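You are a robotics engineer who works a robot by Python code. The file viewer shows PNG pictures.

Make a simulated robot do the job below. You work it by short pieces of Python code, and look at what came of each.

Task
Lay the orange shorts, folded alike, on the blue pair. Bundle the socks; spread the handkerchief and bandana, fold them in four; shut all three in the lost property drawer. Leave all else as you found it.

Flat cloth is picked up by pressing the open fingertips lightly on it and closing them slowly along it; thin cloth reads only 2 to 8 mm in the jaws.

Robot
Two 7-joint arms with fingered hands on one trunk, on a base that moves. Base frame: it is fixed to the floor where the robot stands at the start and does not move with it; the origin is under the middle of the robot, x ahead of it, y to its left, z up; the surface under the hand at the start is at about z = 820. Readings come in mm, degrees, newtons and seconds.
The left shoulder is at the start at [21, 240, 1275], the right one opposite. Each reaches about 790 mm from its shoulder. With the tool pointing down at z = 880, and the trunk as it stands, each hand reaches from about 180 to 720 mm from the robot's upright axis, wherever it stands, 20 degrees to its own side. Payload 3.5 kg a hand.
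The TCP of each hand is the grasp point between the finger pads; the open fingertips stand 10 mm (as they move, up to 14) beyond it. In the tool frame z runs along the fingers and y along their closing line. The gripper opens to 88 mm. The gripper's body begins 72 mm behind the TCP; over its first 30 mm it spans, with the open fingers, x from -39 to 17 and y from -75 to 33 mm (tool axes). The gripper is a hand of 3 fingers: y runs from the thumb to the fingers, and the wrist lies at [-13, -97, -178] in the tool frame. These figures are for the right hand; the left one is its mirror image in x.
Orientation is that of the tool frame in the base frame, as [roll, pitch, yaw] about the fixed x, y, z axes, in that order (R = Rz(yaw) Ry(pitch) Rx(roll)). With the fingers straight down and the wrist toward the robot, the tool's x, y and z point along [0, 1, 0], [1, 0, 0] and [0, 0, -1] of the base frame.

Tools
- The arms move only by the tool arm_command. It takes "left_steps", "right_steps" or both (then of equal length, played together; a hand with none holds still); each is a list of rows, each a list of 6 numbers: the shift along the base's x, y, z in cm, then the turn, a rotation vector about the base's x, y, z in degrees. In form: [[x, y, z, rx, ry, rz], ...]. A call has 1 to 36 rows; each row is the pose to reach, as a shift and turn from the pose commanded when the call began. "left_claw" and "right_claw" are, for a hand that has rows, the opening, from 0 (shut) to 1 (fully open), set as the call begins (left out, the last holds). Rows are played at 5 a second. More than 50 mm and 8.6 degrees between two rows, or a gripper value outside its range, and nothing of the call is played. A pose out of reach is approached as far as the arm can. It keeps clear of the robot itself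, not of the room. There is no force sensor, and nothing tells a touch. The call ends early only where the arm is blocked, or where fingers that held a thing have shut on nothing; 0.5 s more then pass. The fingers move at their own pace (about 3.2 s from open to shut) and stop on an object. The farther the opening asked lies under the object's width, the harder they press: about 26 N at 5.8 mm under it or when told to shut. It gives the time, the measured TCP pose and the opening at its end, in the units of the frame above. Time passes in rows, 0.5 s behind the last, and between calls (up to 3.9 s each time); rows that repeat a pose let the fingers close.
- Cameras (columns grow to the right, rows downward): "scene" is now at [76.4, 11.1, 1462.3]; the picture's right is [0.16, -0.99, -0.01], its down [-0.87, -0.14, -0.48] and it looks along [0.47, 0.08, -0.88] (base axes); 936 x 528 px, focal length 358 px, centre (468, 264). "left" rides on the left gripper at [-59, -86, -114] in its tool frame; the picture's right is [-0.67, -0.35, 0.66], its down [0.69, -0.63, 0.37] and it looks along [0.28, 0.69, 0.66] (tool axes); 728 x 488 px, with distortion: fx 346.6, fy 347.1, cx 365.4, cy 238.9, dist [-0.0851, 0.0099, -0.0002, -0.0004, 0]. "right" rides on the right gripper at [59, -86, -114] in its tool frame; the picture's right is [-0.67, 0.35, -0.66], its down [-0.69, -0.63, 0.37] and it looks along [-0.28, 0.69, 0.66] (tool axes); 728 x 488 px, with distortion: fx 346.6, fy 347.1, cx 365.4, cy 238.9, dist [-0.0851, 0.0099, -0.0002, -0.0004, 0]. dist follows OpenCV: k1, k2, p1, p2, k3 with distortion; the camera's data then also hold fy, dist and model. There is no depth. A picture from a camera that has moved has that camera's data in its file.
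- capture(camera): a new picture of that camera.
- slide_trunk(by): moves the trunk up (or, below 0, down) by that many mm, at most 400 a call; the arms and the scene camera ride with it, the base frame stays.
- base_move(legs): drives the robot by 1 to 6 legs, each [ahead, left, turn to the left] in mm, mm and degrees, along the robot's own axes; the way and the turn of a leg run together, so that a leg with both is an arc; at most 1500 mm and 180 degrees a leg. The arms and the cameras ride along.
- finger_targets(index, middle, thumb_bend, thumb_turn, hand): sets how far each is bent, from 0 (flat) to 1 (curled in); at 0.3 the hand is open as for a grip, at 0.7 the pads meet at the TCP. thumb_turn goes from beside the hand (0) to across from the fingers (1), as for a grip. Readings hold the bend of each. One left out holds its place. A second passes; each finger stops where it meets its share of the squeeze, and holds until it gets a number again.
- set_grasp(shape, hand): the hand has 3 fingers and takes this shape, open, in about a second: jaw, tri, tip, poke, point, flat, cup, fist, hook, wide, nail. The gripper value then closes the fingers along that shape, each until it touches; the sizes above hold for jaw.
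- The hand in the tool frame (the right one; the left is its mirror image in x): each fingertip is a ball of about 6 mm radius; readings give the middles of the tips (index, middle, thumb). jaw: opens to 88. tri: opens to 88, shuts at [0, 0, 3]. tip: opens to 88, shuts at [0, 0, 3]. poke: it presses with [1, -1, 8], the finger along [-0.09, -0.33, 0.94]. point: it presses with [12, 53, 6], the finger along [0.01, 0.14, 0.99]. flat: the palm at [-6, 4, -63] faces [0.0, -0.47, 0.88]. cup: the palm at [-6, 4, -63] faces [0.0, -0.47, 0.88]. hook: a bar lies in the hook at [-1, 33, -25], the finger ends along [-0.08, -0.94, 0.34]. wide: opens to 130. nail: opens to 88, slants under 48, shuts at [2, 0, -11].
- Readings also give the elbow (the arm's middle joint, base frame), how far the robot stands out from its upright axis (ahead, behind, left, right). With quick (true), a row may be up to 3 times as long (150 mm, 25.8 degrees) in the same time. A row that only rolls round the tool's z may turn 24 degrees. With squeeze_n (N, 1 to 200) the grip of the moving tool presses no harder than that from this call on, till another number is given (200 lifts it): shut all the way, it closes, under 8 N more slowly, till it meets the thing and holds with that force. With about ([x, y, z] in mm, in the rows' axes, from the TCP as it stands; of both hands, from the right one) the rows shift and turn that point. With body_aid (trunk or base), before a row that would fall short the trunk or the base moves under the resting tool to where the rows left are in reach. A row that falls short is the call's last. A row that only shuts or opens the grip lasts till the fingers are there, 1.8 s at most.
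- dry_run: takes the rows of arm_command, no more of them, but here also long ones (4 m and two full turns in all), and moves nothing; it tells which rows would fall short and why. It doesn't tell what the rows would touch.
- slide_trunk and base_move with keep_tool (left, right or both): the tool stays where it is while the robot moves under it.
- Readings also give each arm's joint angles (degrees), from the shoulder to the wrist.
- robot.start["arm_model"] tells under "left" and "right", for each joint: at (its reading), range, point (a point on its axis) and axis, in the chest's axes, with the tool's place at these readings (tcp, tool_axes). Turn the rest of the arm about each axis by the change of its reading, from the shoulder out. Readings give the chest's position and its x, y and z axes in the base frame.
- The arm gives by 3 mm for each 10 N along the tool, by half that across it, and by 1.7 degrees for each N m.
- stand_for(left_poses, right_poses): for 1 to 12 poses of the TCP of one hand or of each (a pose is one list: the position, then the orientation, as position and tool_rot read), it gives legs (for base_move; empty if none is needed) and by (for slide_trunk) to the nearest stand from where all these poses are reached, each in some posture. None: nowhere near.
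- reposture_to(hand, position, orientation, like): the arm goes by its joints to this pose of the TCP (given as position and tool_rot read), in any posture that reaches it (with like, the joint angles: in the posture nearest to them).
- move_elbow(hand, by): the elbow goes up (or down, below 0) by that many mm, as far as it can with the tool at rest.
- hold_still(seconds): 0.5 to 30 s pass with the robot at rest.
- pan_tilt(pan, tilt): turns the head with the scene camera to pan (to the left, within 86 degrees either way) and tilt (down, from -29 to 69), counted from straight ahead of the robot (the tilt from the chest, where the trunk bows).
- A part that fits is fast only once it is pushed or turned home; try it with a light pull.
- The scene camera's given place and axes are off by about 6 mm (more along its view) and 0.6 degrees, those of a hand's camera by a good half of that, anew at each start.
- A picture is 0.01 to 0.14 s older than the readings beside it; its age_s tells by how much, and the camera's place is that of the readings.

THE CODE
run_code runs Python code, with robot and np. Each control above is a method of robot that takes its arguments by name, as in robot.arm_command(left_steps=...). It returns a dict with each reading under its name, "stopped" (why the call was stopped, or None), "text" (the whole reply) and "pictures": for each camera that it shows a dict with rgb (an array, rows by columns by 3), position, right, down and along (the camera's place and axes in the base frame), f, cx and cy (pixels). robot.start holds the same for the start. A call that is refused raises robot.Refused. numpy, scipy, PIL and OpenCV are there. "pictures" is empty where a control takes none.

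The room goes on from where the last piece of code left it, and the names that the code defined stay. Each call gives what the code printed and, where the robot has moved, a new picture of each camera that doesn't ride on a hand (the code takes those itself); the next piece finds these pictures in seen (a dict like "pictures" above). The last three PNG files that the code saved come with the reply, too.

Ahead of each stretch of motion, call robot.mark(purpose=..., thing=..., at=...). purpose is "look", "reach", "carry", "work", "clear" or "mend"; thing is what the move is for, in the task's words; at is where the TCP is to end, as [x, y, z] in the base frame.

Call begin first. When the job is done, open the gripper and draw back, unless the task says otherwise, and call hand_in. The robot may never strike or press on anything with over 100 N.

Request:
begin()

```text
The code runs in /workdir/runs/start0.
time_s: 0.0
left_position: [377.6, 147.0, 987.6]
left_tool_rot: [180.0, -0.2, 90.1]
left_opening: 87.6
left_shape: jaw
left_bend: [0.3, 0.3, 0.3, 0.97]
left_fingertips: [[-5.0, 48.9, 1.6], [9.0, 50.2, 2.7], [0.0, -49.7, 1.0]]
left_joint angles: [5.0, -8.5, -12.3, 132.1, 27.9, -123.6, 47.3]
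left_elbow: [63.0, 189.0, 980.0]
right_position: [475.2, -203.2, 956.8]
right_tool_rot: [-179.9, 0.0, 90.0]
right_opening: 87.6
right_shape: jaw
right_bend: [0.3, 0.3, 0.3, 0.97]
right_fingertips: [[5.4, 48.6, 2.6], [-9.3, 50.2, 4.0], [-0.3, -49.8, 1.2]]
right_joint angles: [17.4, 5.4, -3.0, 111.3, 36.0, -108.3, 43.8]
right_elbow: [132.0, -260.0, 993.0]
trunk travel left (down, up): [-350.0, 105.0]
robot x, y, heading: [0.2, 3.1, 0.2]
stands out: [540.0, 230.0, 300.0, 310.0]
chest position: [-19.0, -0.4, 1274.9]
chest axes: [[0.9995, 0.0, -0.0321], [0.0, 1.0, 0.0003], [0.0321, -0.0003, 0.9995]]
head pan, tilt: [9.5, 59.4]
at 0 s; pictures: scene
```

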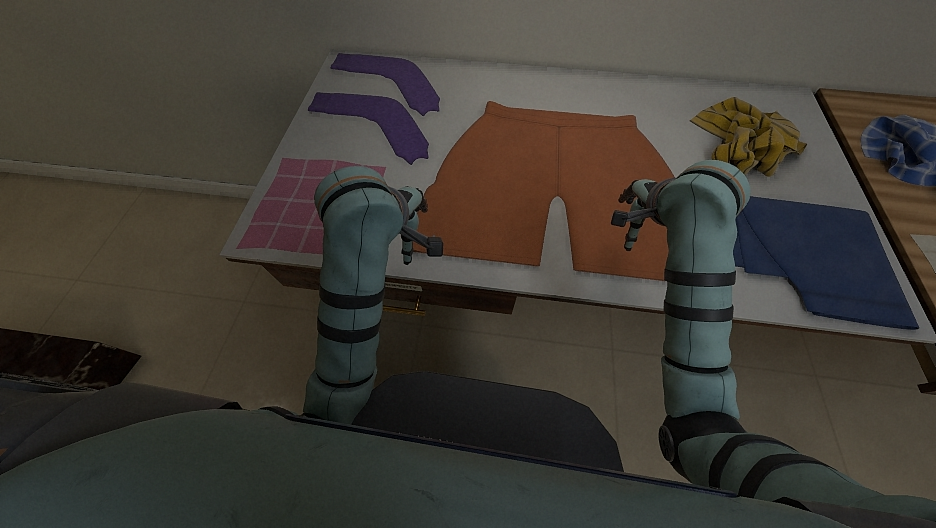

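```python
import cv2
from PIL import Image
print([m for m in dir(robot) if not m.startswith('_')])
print({k:(v if k not in('pictures','text') else None) for k,v in robot.start.items()})
def save(img,name,scale=1,gam=0.65,crop=None):
    a=img
    if crop: a=a[crop[1]:crop[3],crop[0]:crop[2]]
    a=(255*(a/255.)**gam).astype(np.uint8)
    if scale!=1: a=cv2.resize(a,None,fx=scale,fy=scale,interpolation=cv2.INTER_CUBIC)
    Image.fromarray(a).save(name)
P={}
for c in ['scene','left','right']:
    r=robot.capture(camera=c); P[c]=r['pictures'][c]
    print({k:v for k,v in P[c].items() if k!='rgb'})
save(P['scene']['rgb'],'s.png',2)
save(P['left']['rgb'],'l.png',1.5)
save(P['right']['rgb'],'r.png',1.5)
```

```text
['Refused', 'start']
{'stopped': None, 'text': None, 'time_s': 0.0, 'left_position': [377.6, 147.0, 987.6], 'left_tool_rot': [180.0, -0.2, 90.1], 'left_opening': 87.6, 'left_shape': 'jaw', 'left_bend': [0.3, 0.3, 0.3, 0.97], 'left_fingertips': [[-5.0, 48.9, 1.6], [9.0, 50.2, 2.7], [0.0, -49.7, 1.0]], 'left_joint angles': [5.0, -8.5, -12.3, 132.1, 27.9, -123.6, 47.3], 'left_elbow': [63.0, 189.0, 980.0], 'right_position': [475.2, -203.2, 956.8], 'right_tool_rot': [-179.9, 0.0, 90.0], 'right_opening': 87.6, 'right_shape': 'jaw', 'right_bend': [0.3, 0.3, 0.3, 0.97], 'right_fingertips': [[5.4, 48.6, 2.6], [-9.3, 50.2, 4.0], [-0.3, -49.8, 1.2]], 'right_joint angles': [17.4, 5.4, -3.0, 111.3, 36.0, -108.3, 43.8], 'right_elbow': [132.0, -260.0, 993.0], 'trunk travel left (down, up)': [-350.0, 105.0], 'robot x, y, heading': [0.2, 3.1, 0.2], 'stands out': [540.0, 230.0, 300.0, 310.0], 'chest position': [-19.0, -0.4, 1274.9], 'chest axes': [[0.9995, 0.0, -0.0321], [0.0, 1.0, 0.0003], [0.0321, -0.0003, 0.9995]], 'head pan, tilt': [9.5, 59.4], 'pictures': None, 'arm_model': {'left':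 {'at': [4.97, -8.49, -12.35, 132.11, 27.9, -123.57, 47.32], 'range': [[-66.0, 170.0], [-23.0, 147.0], [-147.0, 147.0], [2.0, 144.0], [-164.0, 164.0], [-164.0, 164.0], [-172.0, 172.0]], 'point': [[38.2, 173.4, 1.1], [40.0, 240.8, 1.2], [47.1, 227.3, -87.9], [91.8, 189.1, -292.4], [172.8, 174.4, -243.1], [301.6, 159.7, -98.3], [336.1, 159.9, -141.1]], 'axis': [[0.0004, -0.9554, -0.2952], [0.9961, -0.0256, 0.0842], [-0.0795, 0.149, 0.9856], [-0.2499, -0.9602, 0.125], [-0.6626, 0.0755, -0.7452], [-0.8087, -0.588, -0.0117], [-0.6277, -0.0028, 0.7785]], 'slides': [False, False, False, False, False, False, False], 'tcp': [404.2, 147.6, -272.8], 'tool_axes': [[-0.0013, 1.0, 0.0025], [0.9995, 0.0012, 0.0328], [0.0328, 0.0025, -0.9995]]}, 'right': {'at': [17.37, 5.39, -2.95, 111.32, 36.02, -108.3, 43.85], 'range': [[-66.0, 170.0], [-23.0, 147.0], [-147.0, 147.0], [2.0, 144.0], [-164.0, 164.0], [-164.0, 164.0], [-172.0, 172.0]], 'point': [[38.2, -172.6, 1.2], [44.2, -239.7, 2.1], [70.7, -247.1, -84.0], [160.0, -260.1, -276.6], [249.0, -246.3, -243.7], [400.2, -215.3, -125.5], [434.7, -215.3, -168.4]], 'axis': [[-0.0004, -0.9553, 0.2958], [-0.954, -0.0883, -0.2864], [0.2935, -0.0811, -0.9525], [0.1099, -0.9869, 0.1179], [0.7779, 0.1592, 0.6079], [0.7811, -0.6242, -0.0133], [0.6273, 0.0004, -0.7788]], 'slides': [False, False, False, False, False, False, False], 'tcp': [502.8, -202.6, -300.1], 'tool_axes': [[-0.0003, 1.0, 0.0002], [0.9995, 0.0003, 0.0323], [0.0323, 0.0002, -0.9995]]}}}
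{'position': array([  76.4,   11.1, 1462.3]), 'right': array([ 0.1642, -0.9864, -0.0056]), 'down': array([-0.8652, -0.1413, -0.481 ]), 'along': array([ 0.4737,  0.0838, -0.8767]), 'f': 358.0, 'cx': 468.0, 'cy': 264.0, 'age_s': 0.117}
{'position': array([ 291.9,   88.3, 1100.6]), 'right': array([-0.3476, -0.6678, -0.6581]), 'down': array([-0.6306,  0.686 , -0.3629]), 'along': array([ 0.6939,  0.289 , -0.6596]), 'f': 346.6, 'cx': 365.4, 'cy': 238.9, 'fy': 347.1, 'dist': array([-0.0851,  0.0099, -0.0002, -0.0004,  0.    ]), 'model': 'radial', 'age_s': 0.127}
{'position': array([ 389.2, -144.6, 1070.7]), 'right': array([ 0.3495, -0.6708,  0.6541]), 'down': array([-0.6294, -0.6852, -0.3665]), 'along': array([ 0.6941, -0.2836, -0.6617]), 'f': 346.6, 'cx': 365.4, 'cy': 238.9, 'fy': 347.1, 'dist': array([-0.0851,  0.0099, -0.0002, -0.0004,  0.    ]), 'model': 'radial', 'age_s': 0.114}
at 0 s; pictures: s.png, l.png, r.png
```

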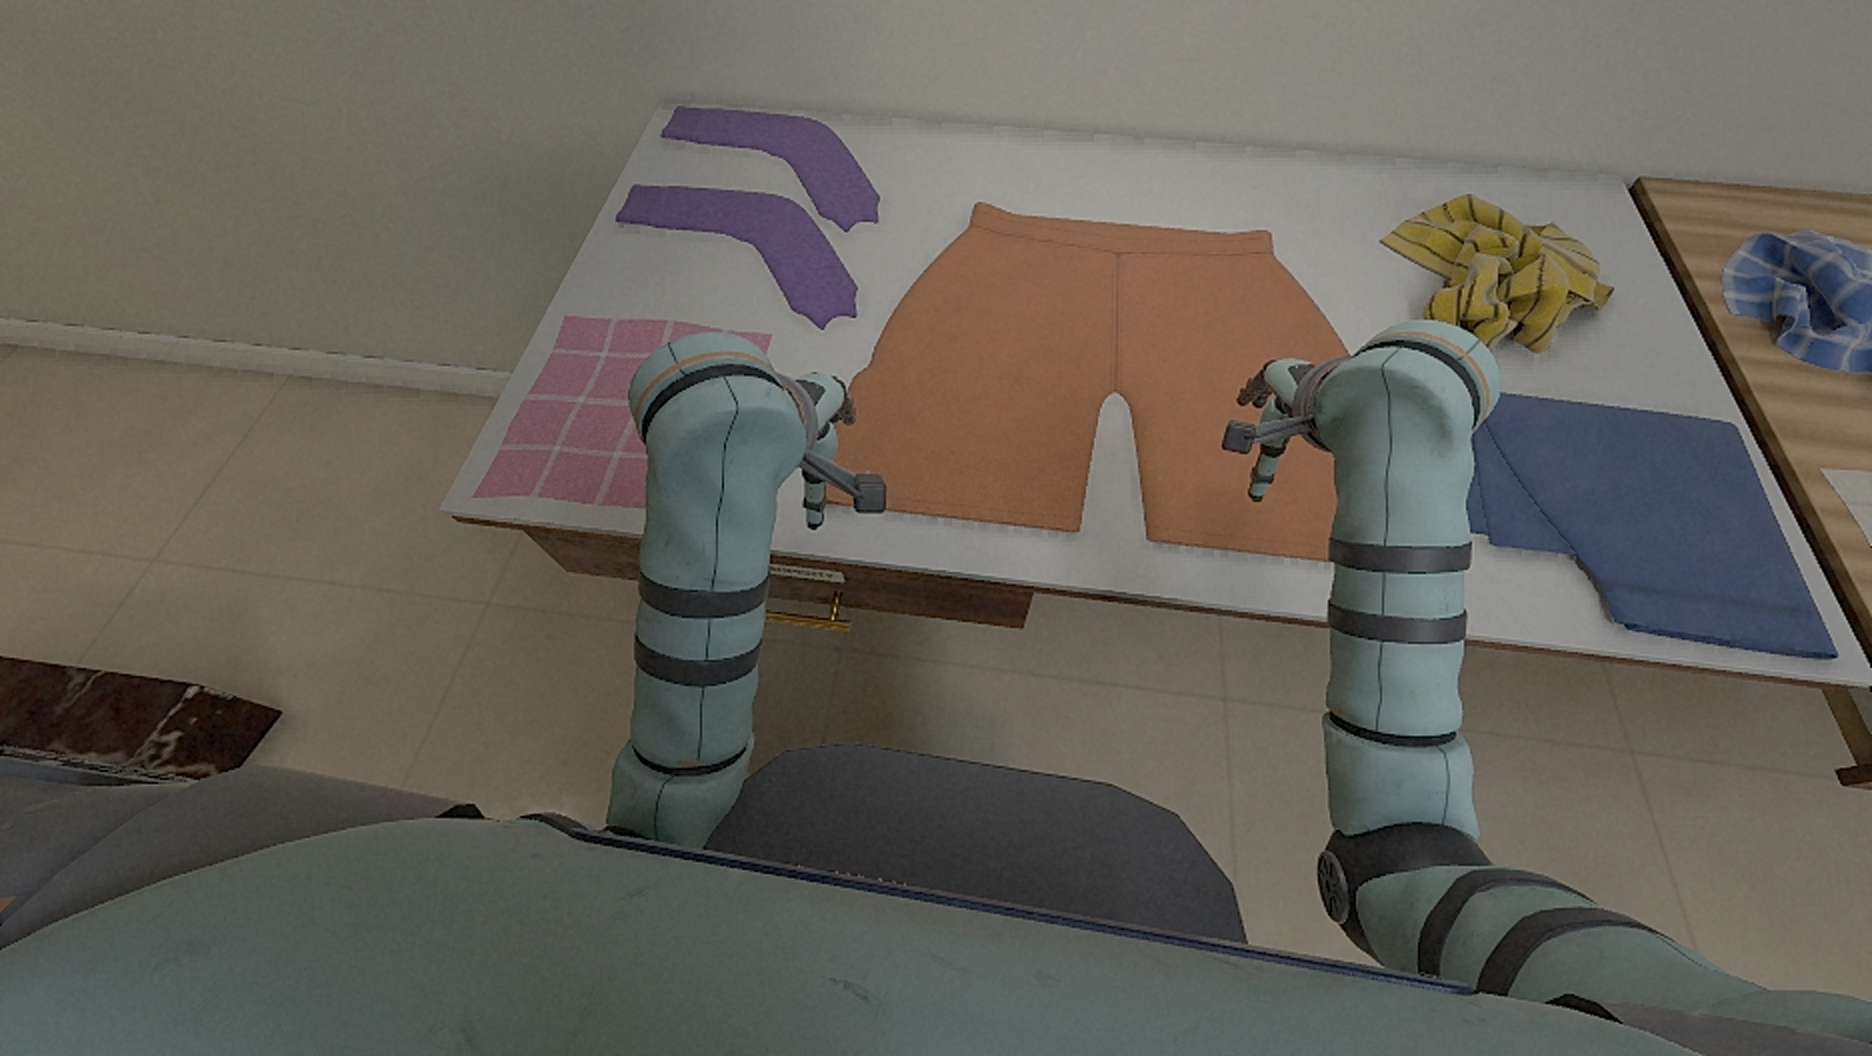

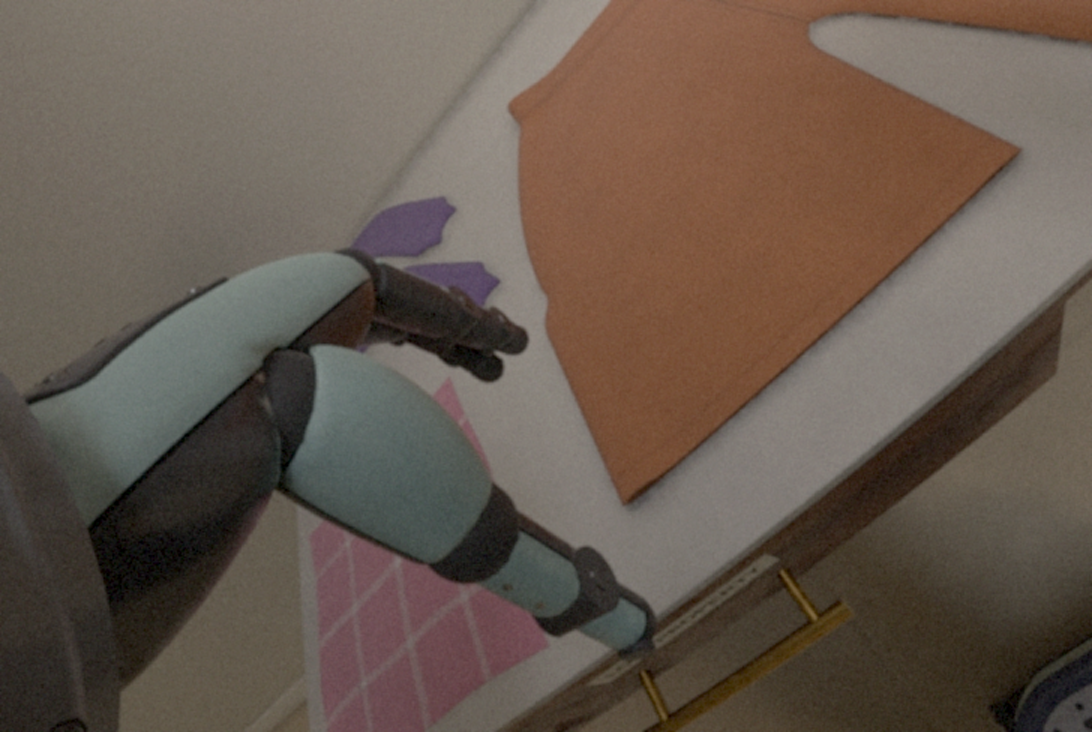

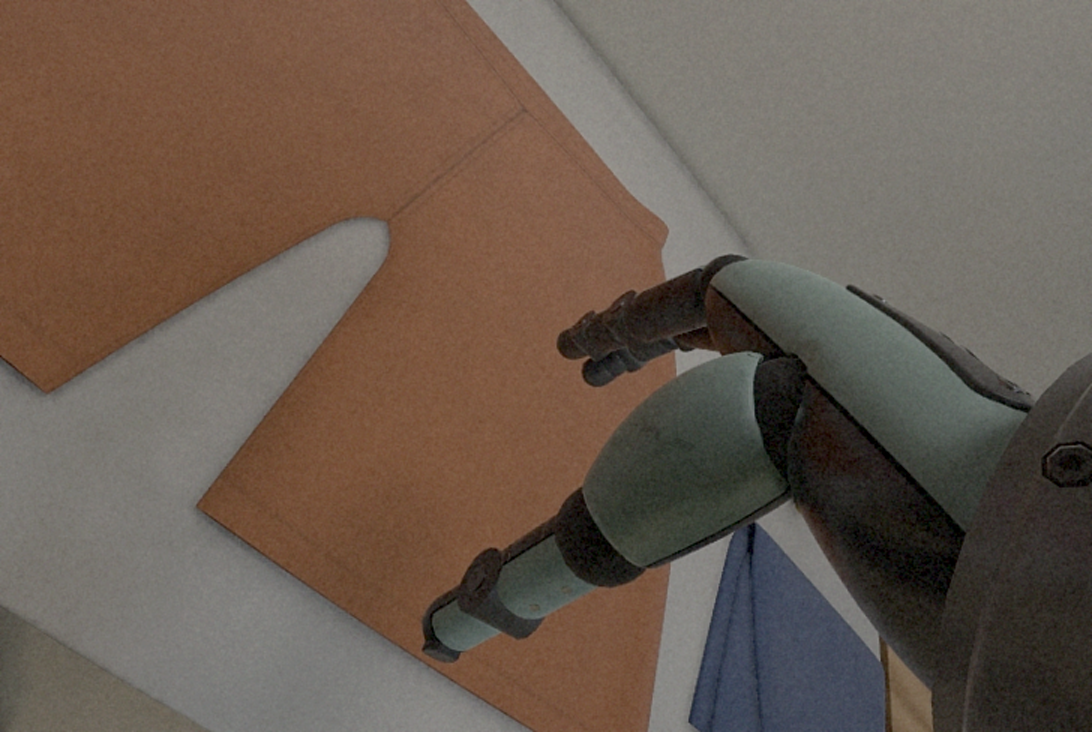

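```python
from scipy.spatial.transform import Rotation as Rot
def proj(p,X):
    X=np.asarray(X,float); d=X-p['position']
    z=d@p['along']; x=d@p['right']/z; y=d@p['down']/z
    if 'dist' in p:
        k1,k2,p1,p2,k3=p['dist']; r2=x*x+y*y; k=1+k1*r2+k2*r2**2+k3*r2**3
        x,y=x*k+2*p1*x*y+p2*(r2+2*x*x), y*k+p1*(r2+2*y*y)+2*p2*x*y
    u=p['cx']+p['f']*x; v=p['cy']+p.get('fy',p['f'])*y
    u=np.where(z>0,u,-1e4); v=np.where(z>0,v,-1e4)
    return np.stack([u,v],-1)
def ray(p,u,v):
    x=(u-p['cx'])/p['f']; y=(v-p['cy'])/p.get('fy',p['f'])
    if 'dist' in p:
        x,y=cv2.undistortPoints(np.array([[[x,y]]],float),np.eye(3),np.array(p['dist'],float))[0,0]
    d=p['along']+x*p['right']+y*p['down']; return d/np.linalg.norm(d)
def hit(p,u,v,z=820):
    d=ray(p,u,v); return p['position']+d*(z-p['position'][2])/d[2]
def tri(obs):
    A=np.zeros((3,3));b=np.zeros(3)
    for p,u,v in obs:
        d=ray(p,u,v); M=np.eye(3)-np.outer(d,d); A+=M; b+=M@p['position']
    X=np.linalg.solve(A,b); return X,[np.round(proj(p,X)-[u,v],1) for p,u,v in obs]
def ortho(p,name,xr=(250,950),yr=(-900,650),z=820,s=1.2,gam=0.6,grid=50,marks=None):
    xs=np.arange(xr[1],xr[0],-1/s); ys=np.arange(yr[1],yr[0],-1/s)
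    Y,X=np.meshgrid(ys,xs); uv=proj(p,np.stack([X,Y,np.full_like(X,z)],-1)).astype(np.float32)
    a=cv2.remap(p['rgb'],uv[...,0],uv[...,1],cv2.INTER_CUBIC)
    a=(255*(a/255.)**gam).astype(np.uint8); o=a.copy()
    if grid:
        for x in range(int(np.ceil(xr[0]/grid))*grid,int(xr[1]),grid):
            v=int(round((xr[1]-x)*s)); cv2.line(o,(0,v),(o.shape[1],v),(0,255,255),1)
        for y in range(int(np.ceil(yr[0]/grid))*grid,int(yr[1]),grid):
            u=int(round((yr[1]-y)*s)); cv2.line(o,(u,0),(u,o.shape[0]),(0,255,255),1)
        o=cv2.addWeighted(a,0.8,o,0.2,0)
        for x in range(int(np.ceil(xr[0]/grid))*grid,int(xr[1]),grid):
            v=int(round((xr[1]-x)*s)); cv2.putText(o,str(x),(2,v+4),0,0.42,(255,255,0),1,cv2.LINE_AA)
        for y in range(int(np.ceil(yr[0]/grid))*grid,int(yr[1]),grid):
            u=int(round((yr[1]-y)*s)); cv2.putText(o,str(y),(u-16,12),0,0.42,(255,255,0),1,cv2.LINE_AA)
    if marks is not None:
        for m in marks:
            cv2.drawMarker(o,(int(round((yr[1]-m[1])*s)),int(round((xr[1]-m[0])*s))),(255,0,0),cv2.MARKER_CROSS,10,1)
    if name: Image.fromarray(o).save(name)
    return a
ortho(P['scene'],'o1.png',xr=(200,1000),yr=(-1000,650),s=1.1)
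save(P['scene']['rgb'],'c1.png',5,crop=(680,70,936,350))
save(P['scene']['rgb'],'c2.png',5,crop=(210,40,480,330))
S=P['scene'];L=P['left'];R_=P['right']
print(tri([(S,1079/2,531/2),(L,1020/1.5,150/1.5),(R_,48/1.5,392/1.5)]))
print(tri([(S,1148/2,540/2),(R_,198/1.5,506/1.5)]))
print(tri([(S,1115/2,391/2),(L,808/1.5,25/1.5),(R_,386/1.5,222/1.5)]))
print(tri([(S,978/2,202/2),(L,508/1.5,105/1.5)]))
print(tri([(S,851/2,627/2),(L,848/1.5,607/1.5)]))
```

```text
(array([442.64788131, -74.75985829, 819.95359104]), [array([1.3, 0.6]), array([-0.2,  1.6]), array([-0.9, -4.4])])
(array([ 444.60031055, -144.89616295,  816.43495973]), [array([1.2, 1. ]), array([-1.4, -4.7])])
(array([ 634.93714312, -105.1212792 ,  819.05719593]), [array([ 2.3, -0.3]), array([0.1, 2.6]), array([-2.2, -3. ])])
(array([880.1439257 ,  91.27396597, 858.40148545]), [array([1. , 0.5]), array([-1.4,  0.9])])
(array([344.43495342, 158.48521317, 707.35845623]), [array([-0.9, -0.2]), array([ 1.7, -1.3])])
at 0 s; pictures: o1.png, c1.png, c2.png
```

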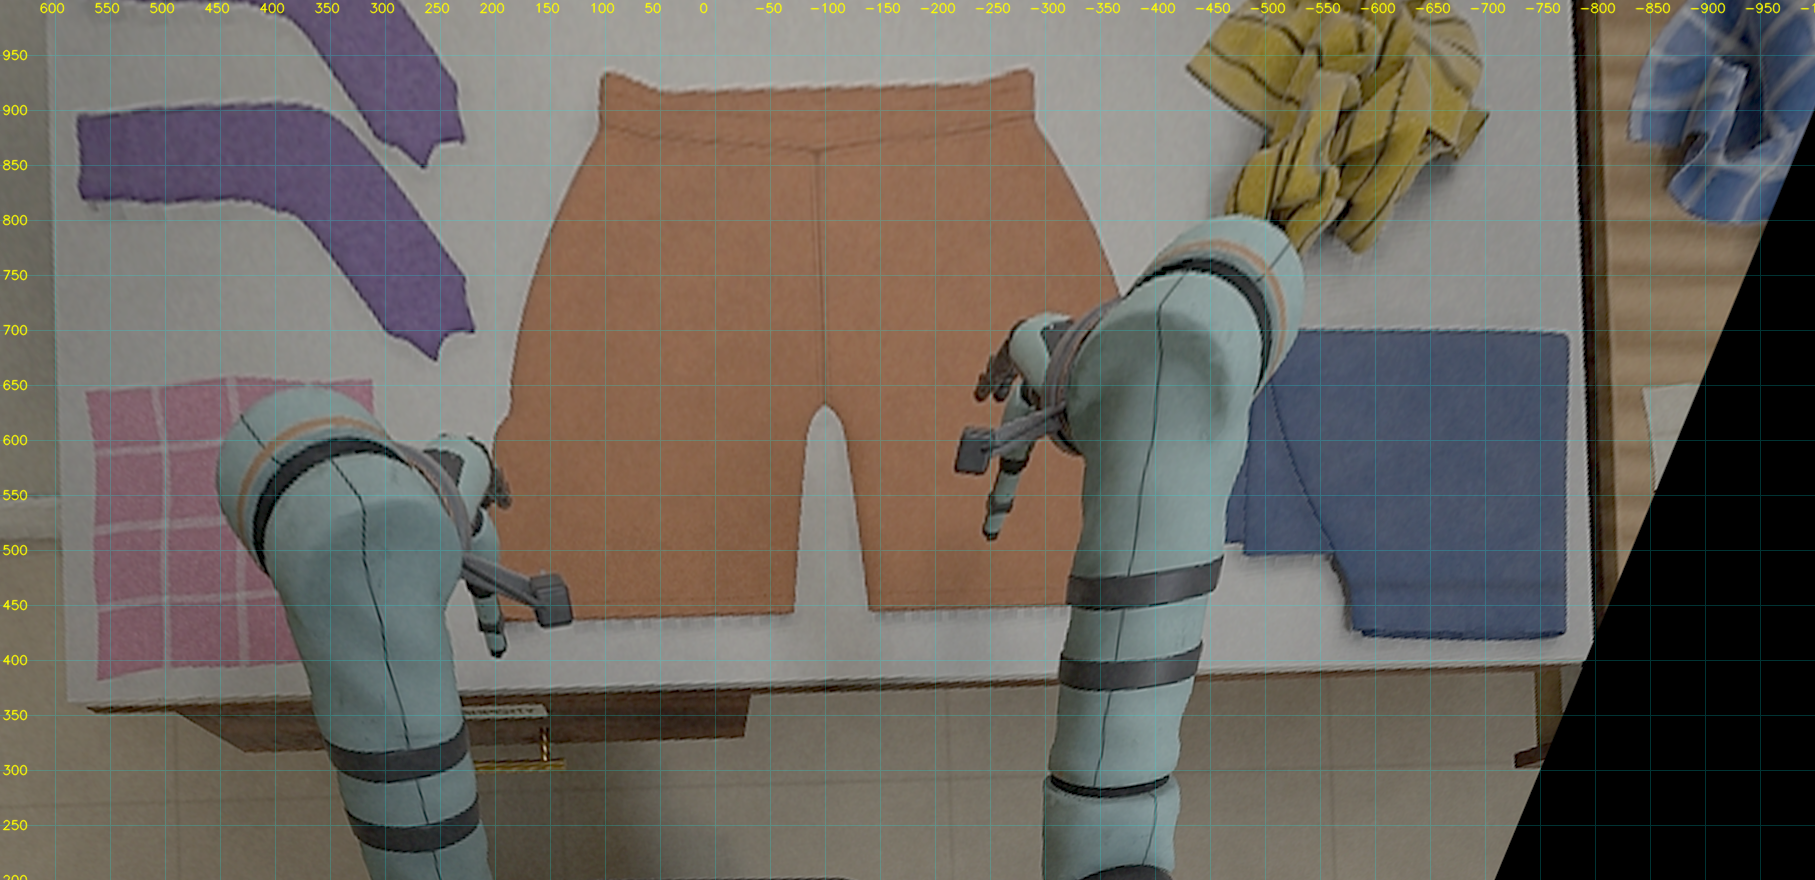

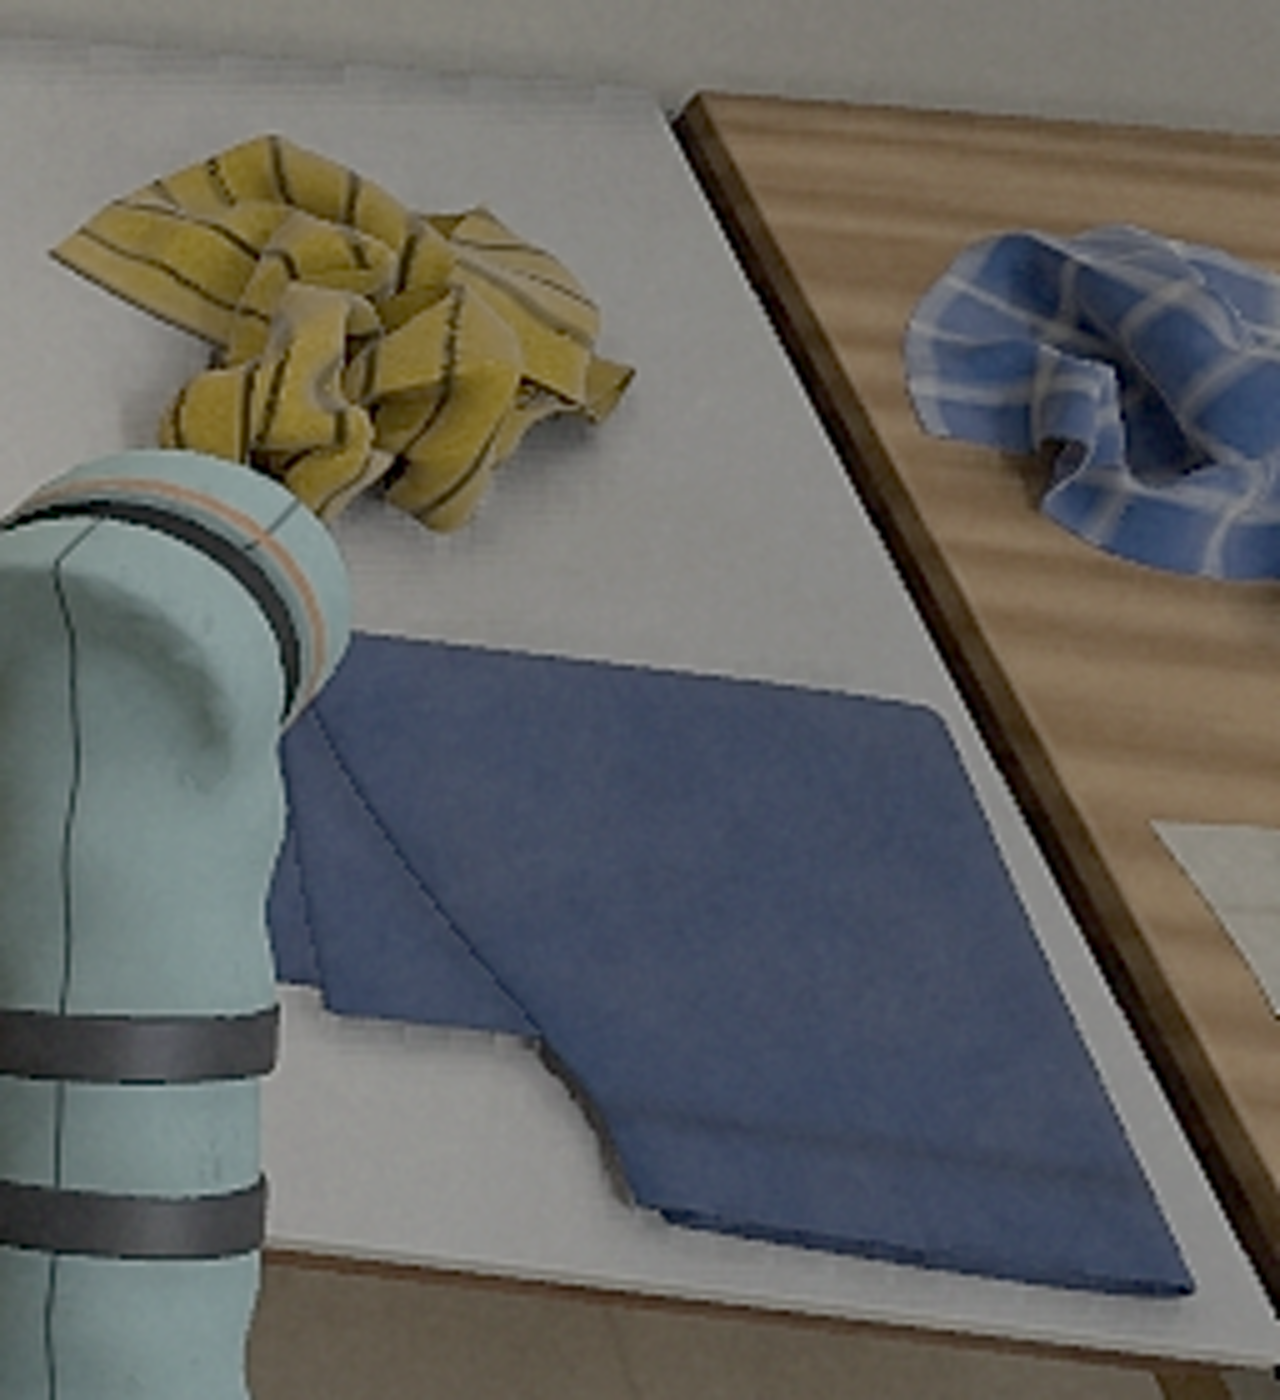

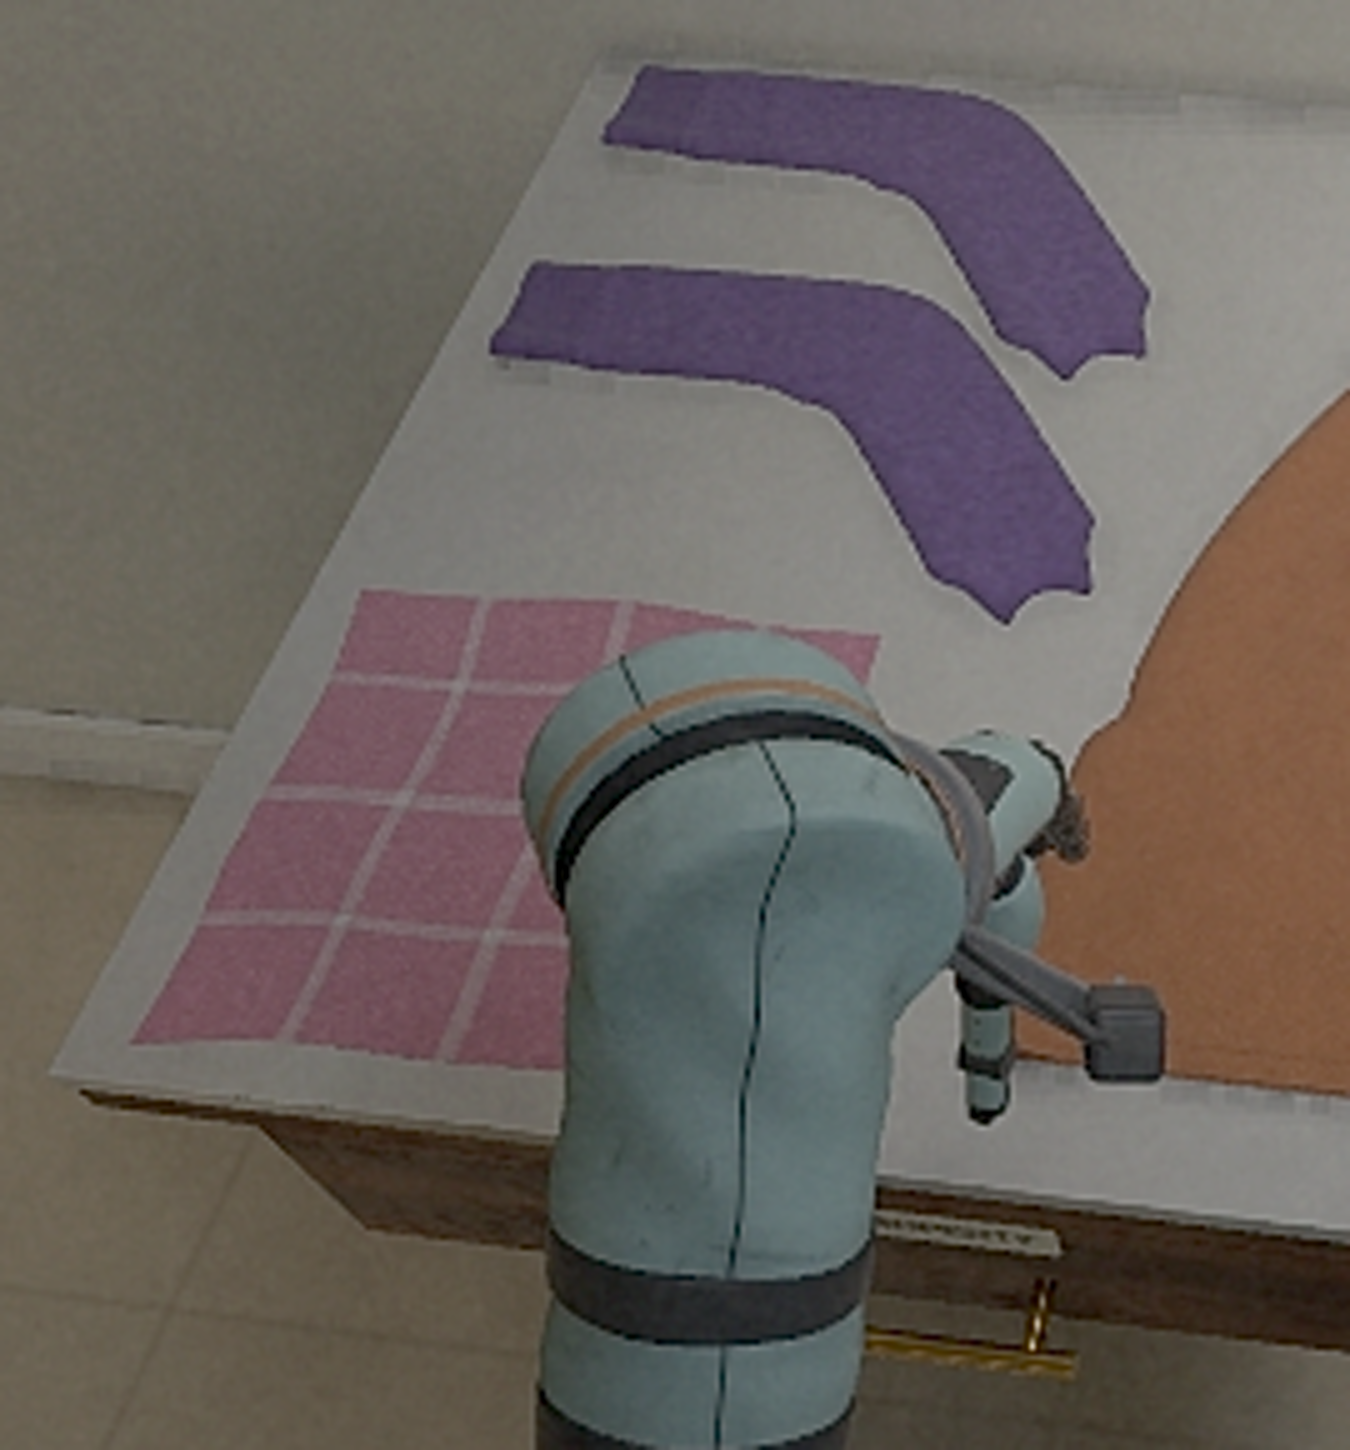

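```python
robot.mark(purpose="look",thing="blue pair and the side table",at=[475,-203,957])
r=robot.pan_tilt(pan=-42,tilt=45)
print(r['text'])
S2=robot.capture(camera='scene')['pictures']['scene']
save(S2['rgb'],'s.png',2)
ortho(S2,'o1.png',xr=(200,1200),yr=(-1700,-200),s=1.1)
```

```text
time_s: 1.6
left_position: [377.5, 147.1, 987.8]
left_tool_rot: [-179.9, -0.2, 90.1]
left_opening: 87.6
left_shape: jaw
left_bend: [0.3, 0.3, 0.3, 0.97]
left_fingertips: [[-5.0, 48.9, 1.6], [9.0, 50.2, 2.7], [0.0, -49.7, 1.0]]
left_joint angles: [5.0, -8.6, -12.3, 132.1, 27.9, -123.7, 47.3]
left_elbow: [63.0, 188.0, 980.0]
right_position: [475.0, -203.2, 956.6]
right_tool_rot: [-179.9, -0.1, 90.0]
right_opening: 87.6
right_shape: jaw
right_bend: [0.3, 0.3, 0.3, 0.97]
right_fingertips: [[5.4, 48.6, 2.6], [-9.3, 50.2, 4.0], [-0.3, -49.8, 1.2]]
right_joint angles: [17.3, 5.4, -2.9, 111.3, 36.1, -108.4, 43.8]
right_elbow: [132.0, -260.0, 993.0]
trunk travel left (down, up): [-350.0, 105.0]
robot x, y, heading: [0.2, 3.1, 0.2]
stands out: [540.0, 230.0, 300.0, 310.0]
chest position: [-19.0, -0.4, 1274.9]
chest axes: [[0.9995, 0.0, -0.0321], [0.0, 1.0, 0.0003], [0.0321, -0.0003, 0.9995]]
head pan, tilt: [-42.0, 45.0]
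at 2 s; pictures: scene, s.png, o1.png
```

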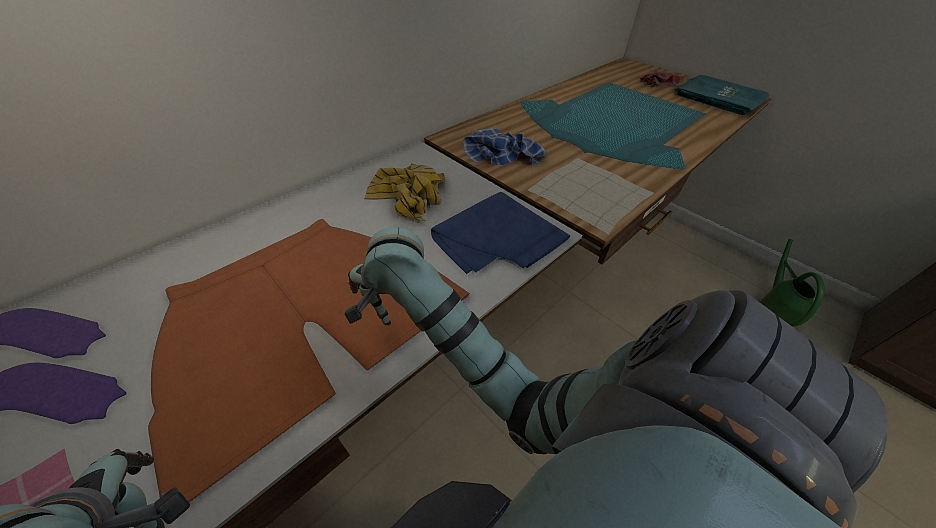

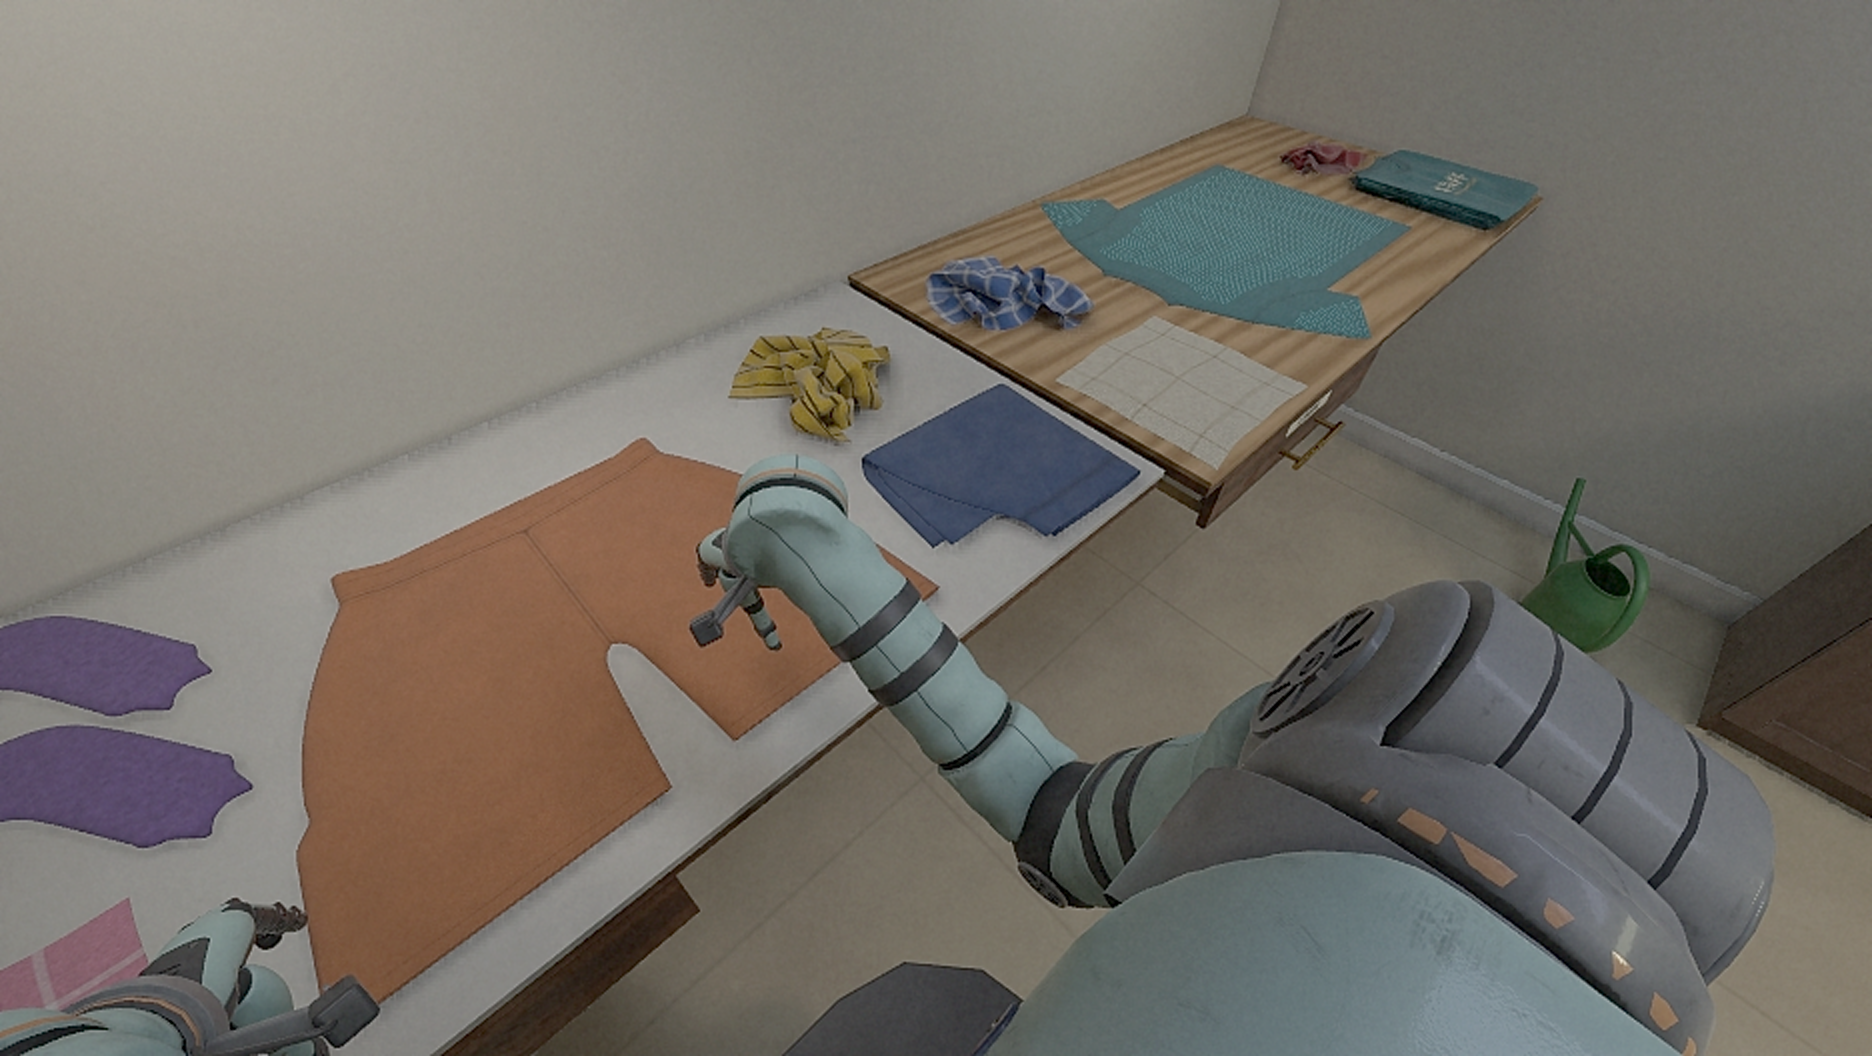

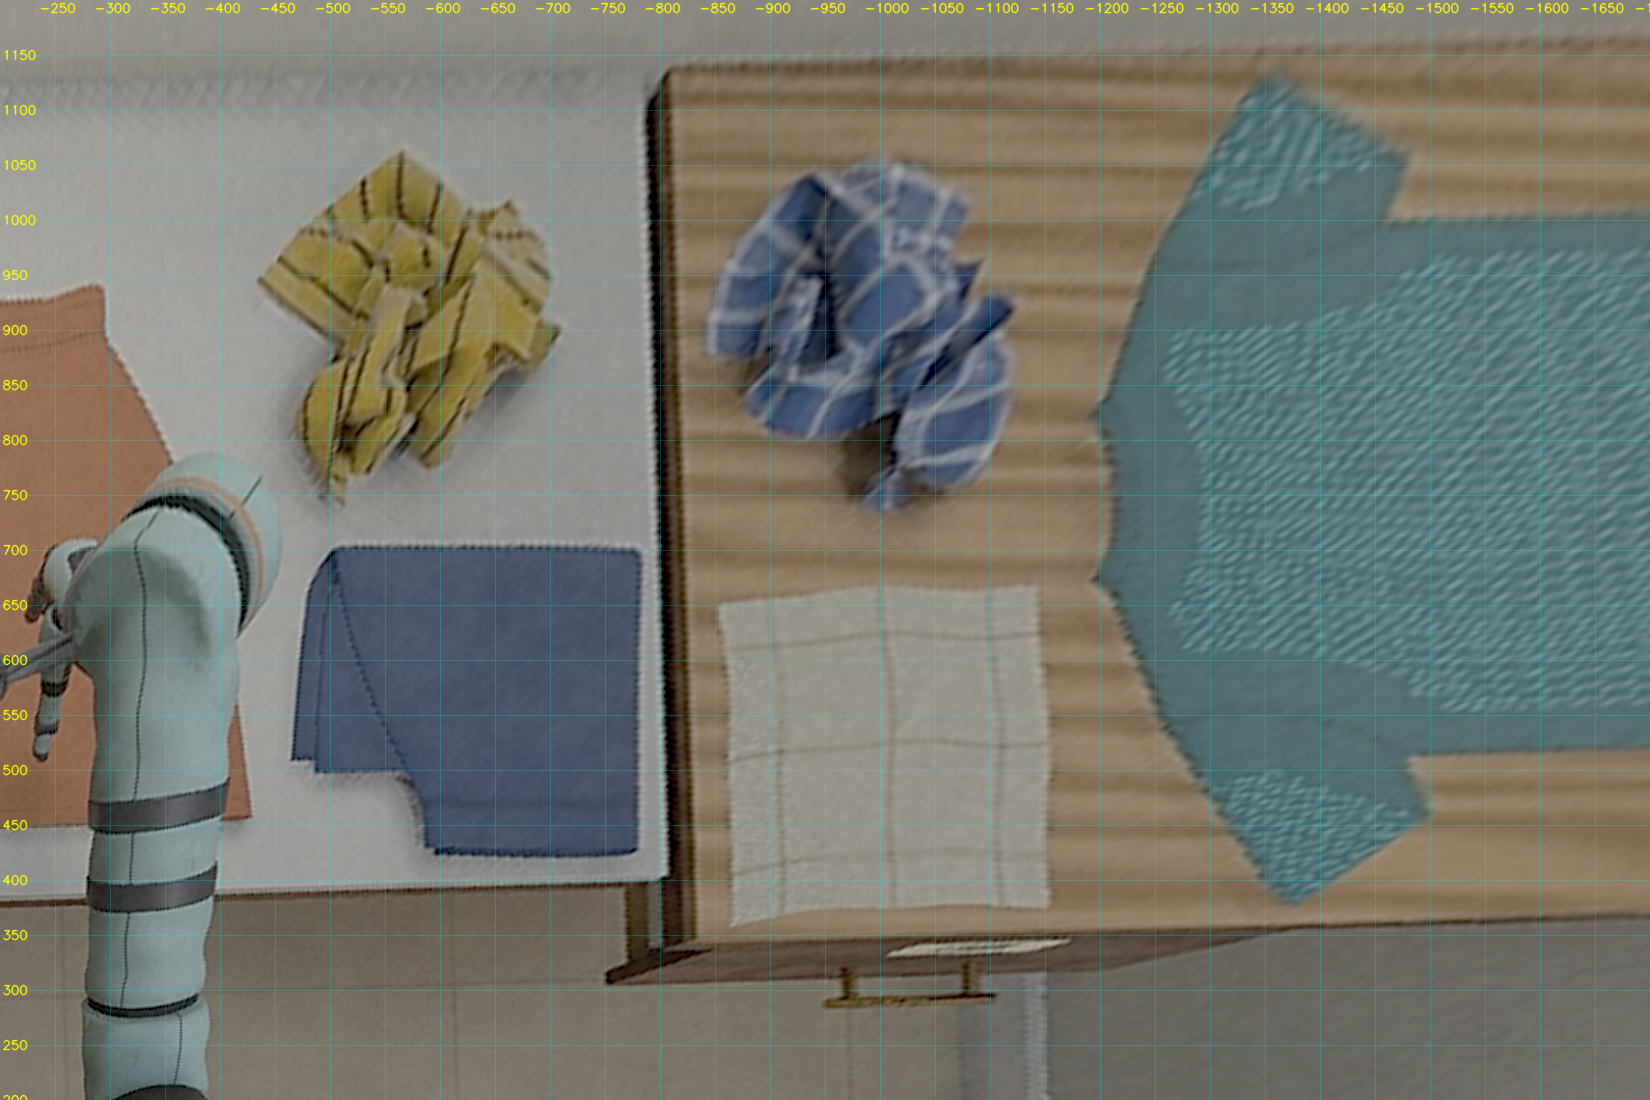

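```python
save(S2['rgb'],'c1.png',10,crop=(590,170,700,270))
save(S2['rgb'],'c2.png',7,crop=(410,170,590,290))
for poses in [([[915,-285,825,180,0,90],[925,95,825,180,0,90]],[[460,-420,825,180,0,90],[445,200,825,180,0,90]]),
              ([[1000,540,825,180,0,90]],None),([[1000,350,825,180,0,90]],None),([[925,95,825,180,0,90]],[[920,-93,825,180,0,90]])]:
    try:
        kw={}
        if poses[0]: kw['left_poses']=poses[0]
        if poses[1]: kw['right_poses']=poses[1]
        r=robot.stand_for(**kw); print(r['text'])
    except Exception as e: print('ERR',e)
for dx in [15,20,25,30,40]:
    r=robot.dry_run(right_steps=[[dx,0,-13,0,0,0]]); print(dx,r['text'])
for k in ['left','right']:
    m=robot.start['arm_model'][k]; pts=np.array(m['point']+[m['tcp']]); print(np.linalg.norm(np.diff(pts,axis=0),axis=1))
```

```text
legs: None
by: None
legs: [[525.0, 750.0, 0.0], [0.0, 0.0, -15.0]]
by: -200.0
legs: [[150.0, 75.0, 0.0], [0.0, 0.0, -30.0]]
by: -300.0
legs: [[300.0, -300.0, 0.0], [0.0, 0.0, 15.0]]
by: -200.0
15 every row is in reach
right fingertips at the last pose, as now bent (base frame): [[673.0, -198.0, 826.0], [674.0, -212.0, 825.0], [574.0, -203.0, 827.0]]
20 right hand would fall short: row 1 (row 1: the arm is stretched; short by 18.0 mm and 0.0 degrees; the last pose is in reach with the trunk moved by -100.0 mm; with body_aid the robot looks for a place from which the rows are in reach)
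right fingertips at the last pose, as now bent (base frame): [[723.0, -198.0, 826.0], [724.0, -212.0, 825.0], [624.0, -203.0, 827.0]]
25 right hand would fall short: row 1 (row 1: the arm is stretched; short by 63.0 mm and 0.0 degrees; the last pose is in reach with the trunk moved by -200.0 mm; with body_aid the robot looks for a place from which the rows are in reach)
right fingertips at the last pose, as now bent (base frame): [[773.0, -198.0, 826.0], [774.0, -212.0, 825.0], [674.0, -203.0, 827.0]]
30 right hand would fall short: row 1 (row 1: the arm is stretched; short by 110.0 mm and 0.0 degrees; the last pose is in reach with the trunk moved by -250.0 mm; with body_aid the robot looks for a place from which the rows are in reach)
right fingertips at the last pose, as now bent (base frame): [[823.0, -198.0, 826.0], [824.0, -212.0, 825.0], [724.0, -203.0, 827.0]]
40 right hand would fall short: row 1 (row 1: the arm is stretched; short by 202.0 mm and 0.0 degrees; no clear posture reaches the last pose from here; it does with the base 100.0 mm ahead and 0.0 to the left and the trunk moved by -300.0; with body_aid the robot looks for a place from which the rows are in reach)
right fingertips at the last pose, as now bent (base frame): [[923.0, -198.0, 826.0], [924.0, -212.0, 825.0], [824.0, -203.0, 827.0]]
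[ 67.42410548  90.39618355 212.78529085  95.95613581 194.3516658
  54.9739029  148.77429213]
[ 67.37373375  90.38926927 212.69285366  95.88456602 194.40596699
  55.0514305  148.8078963 ]
at 2 s; pictures: scene, c1.png, c2.png
```

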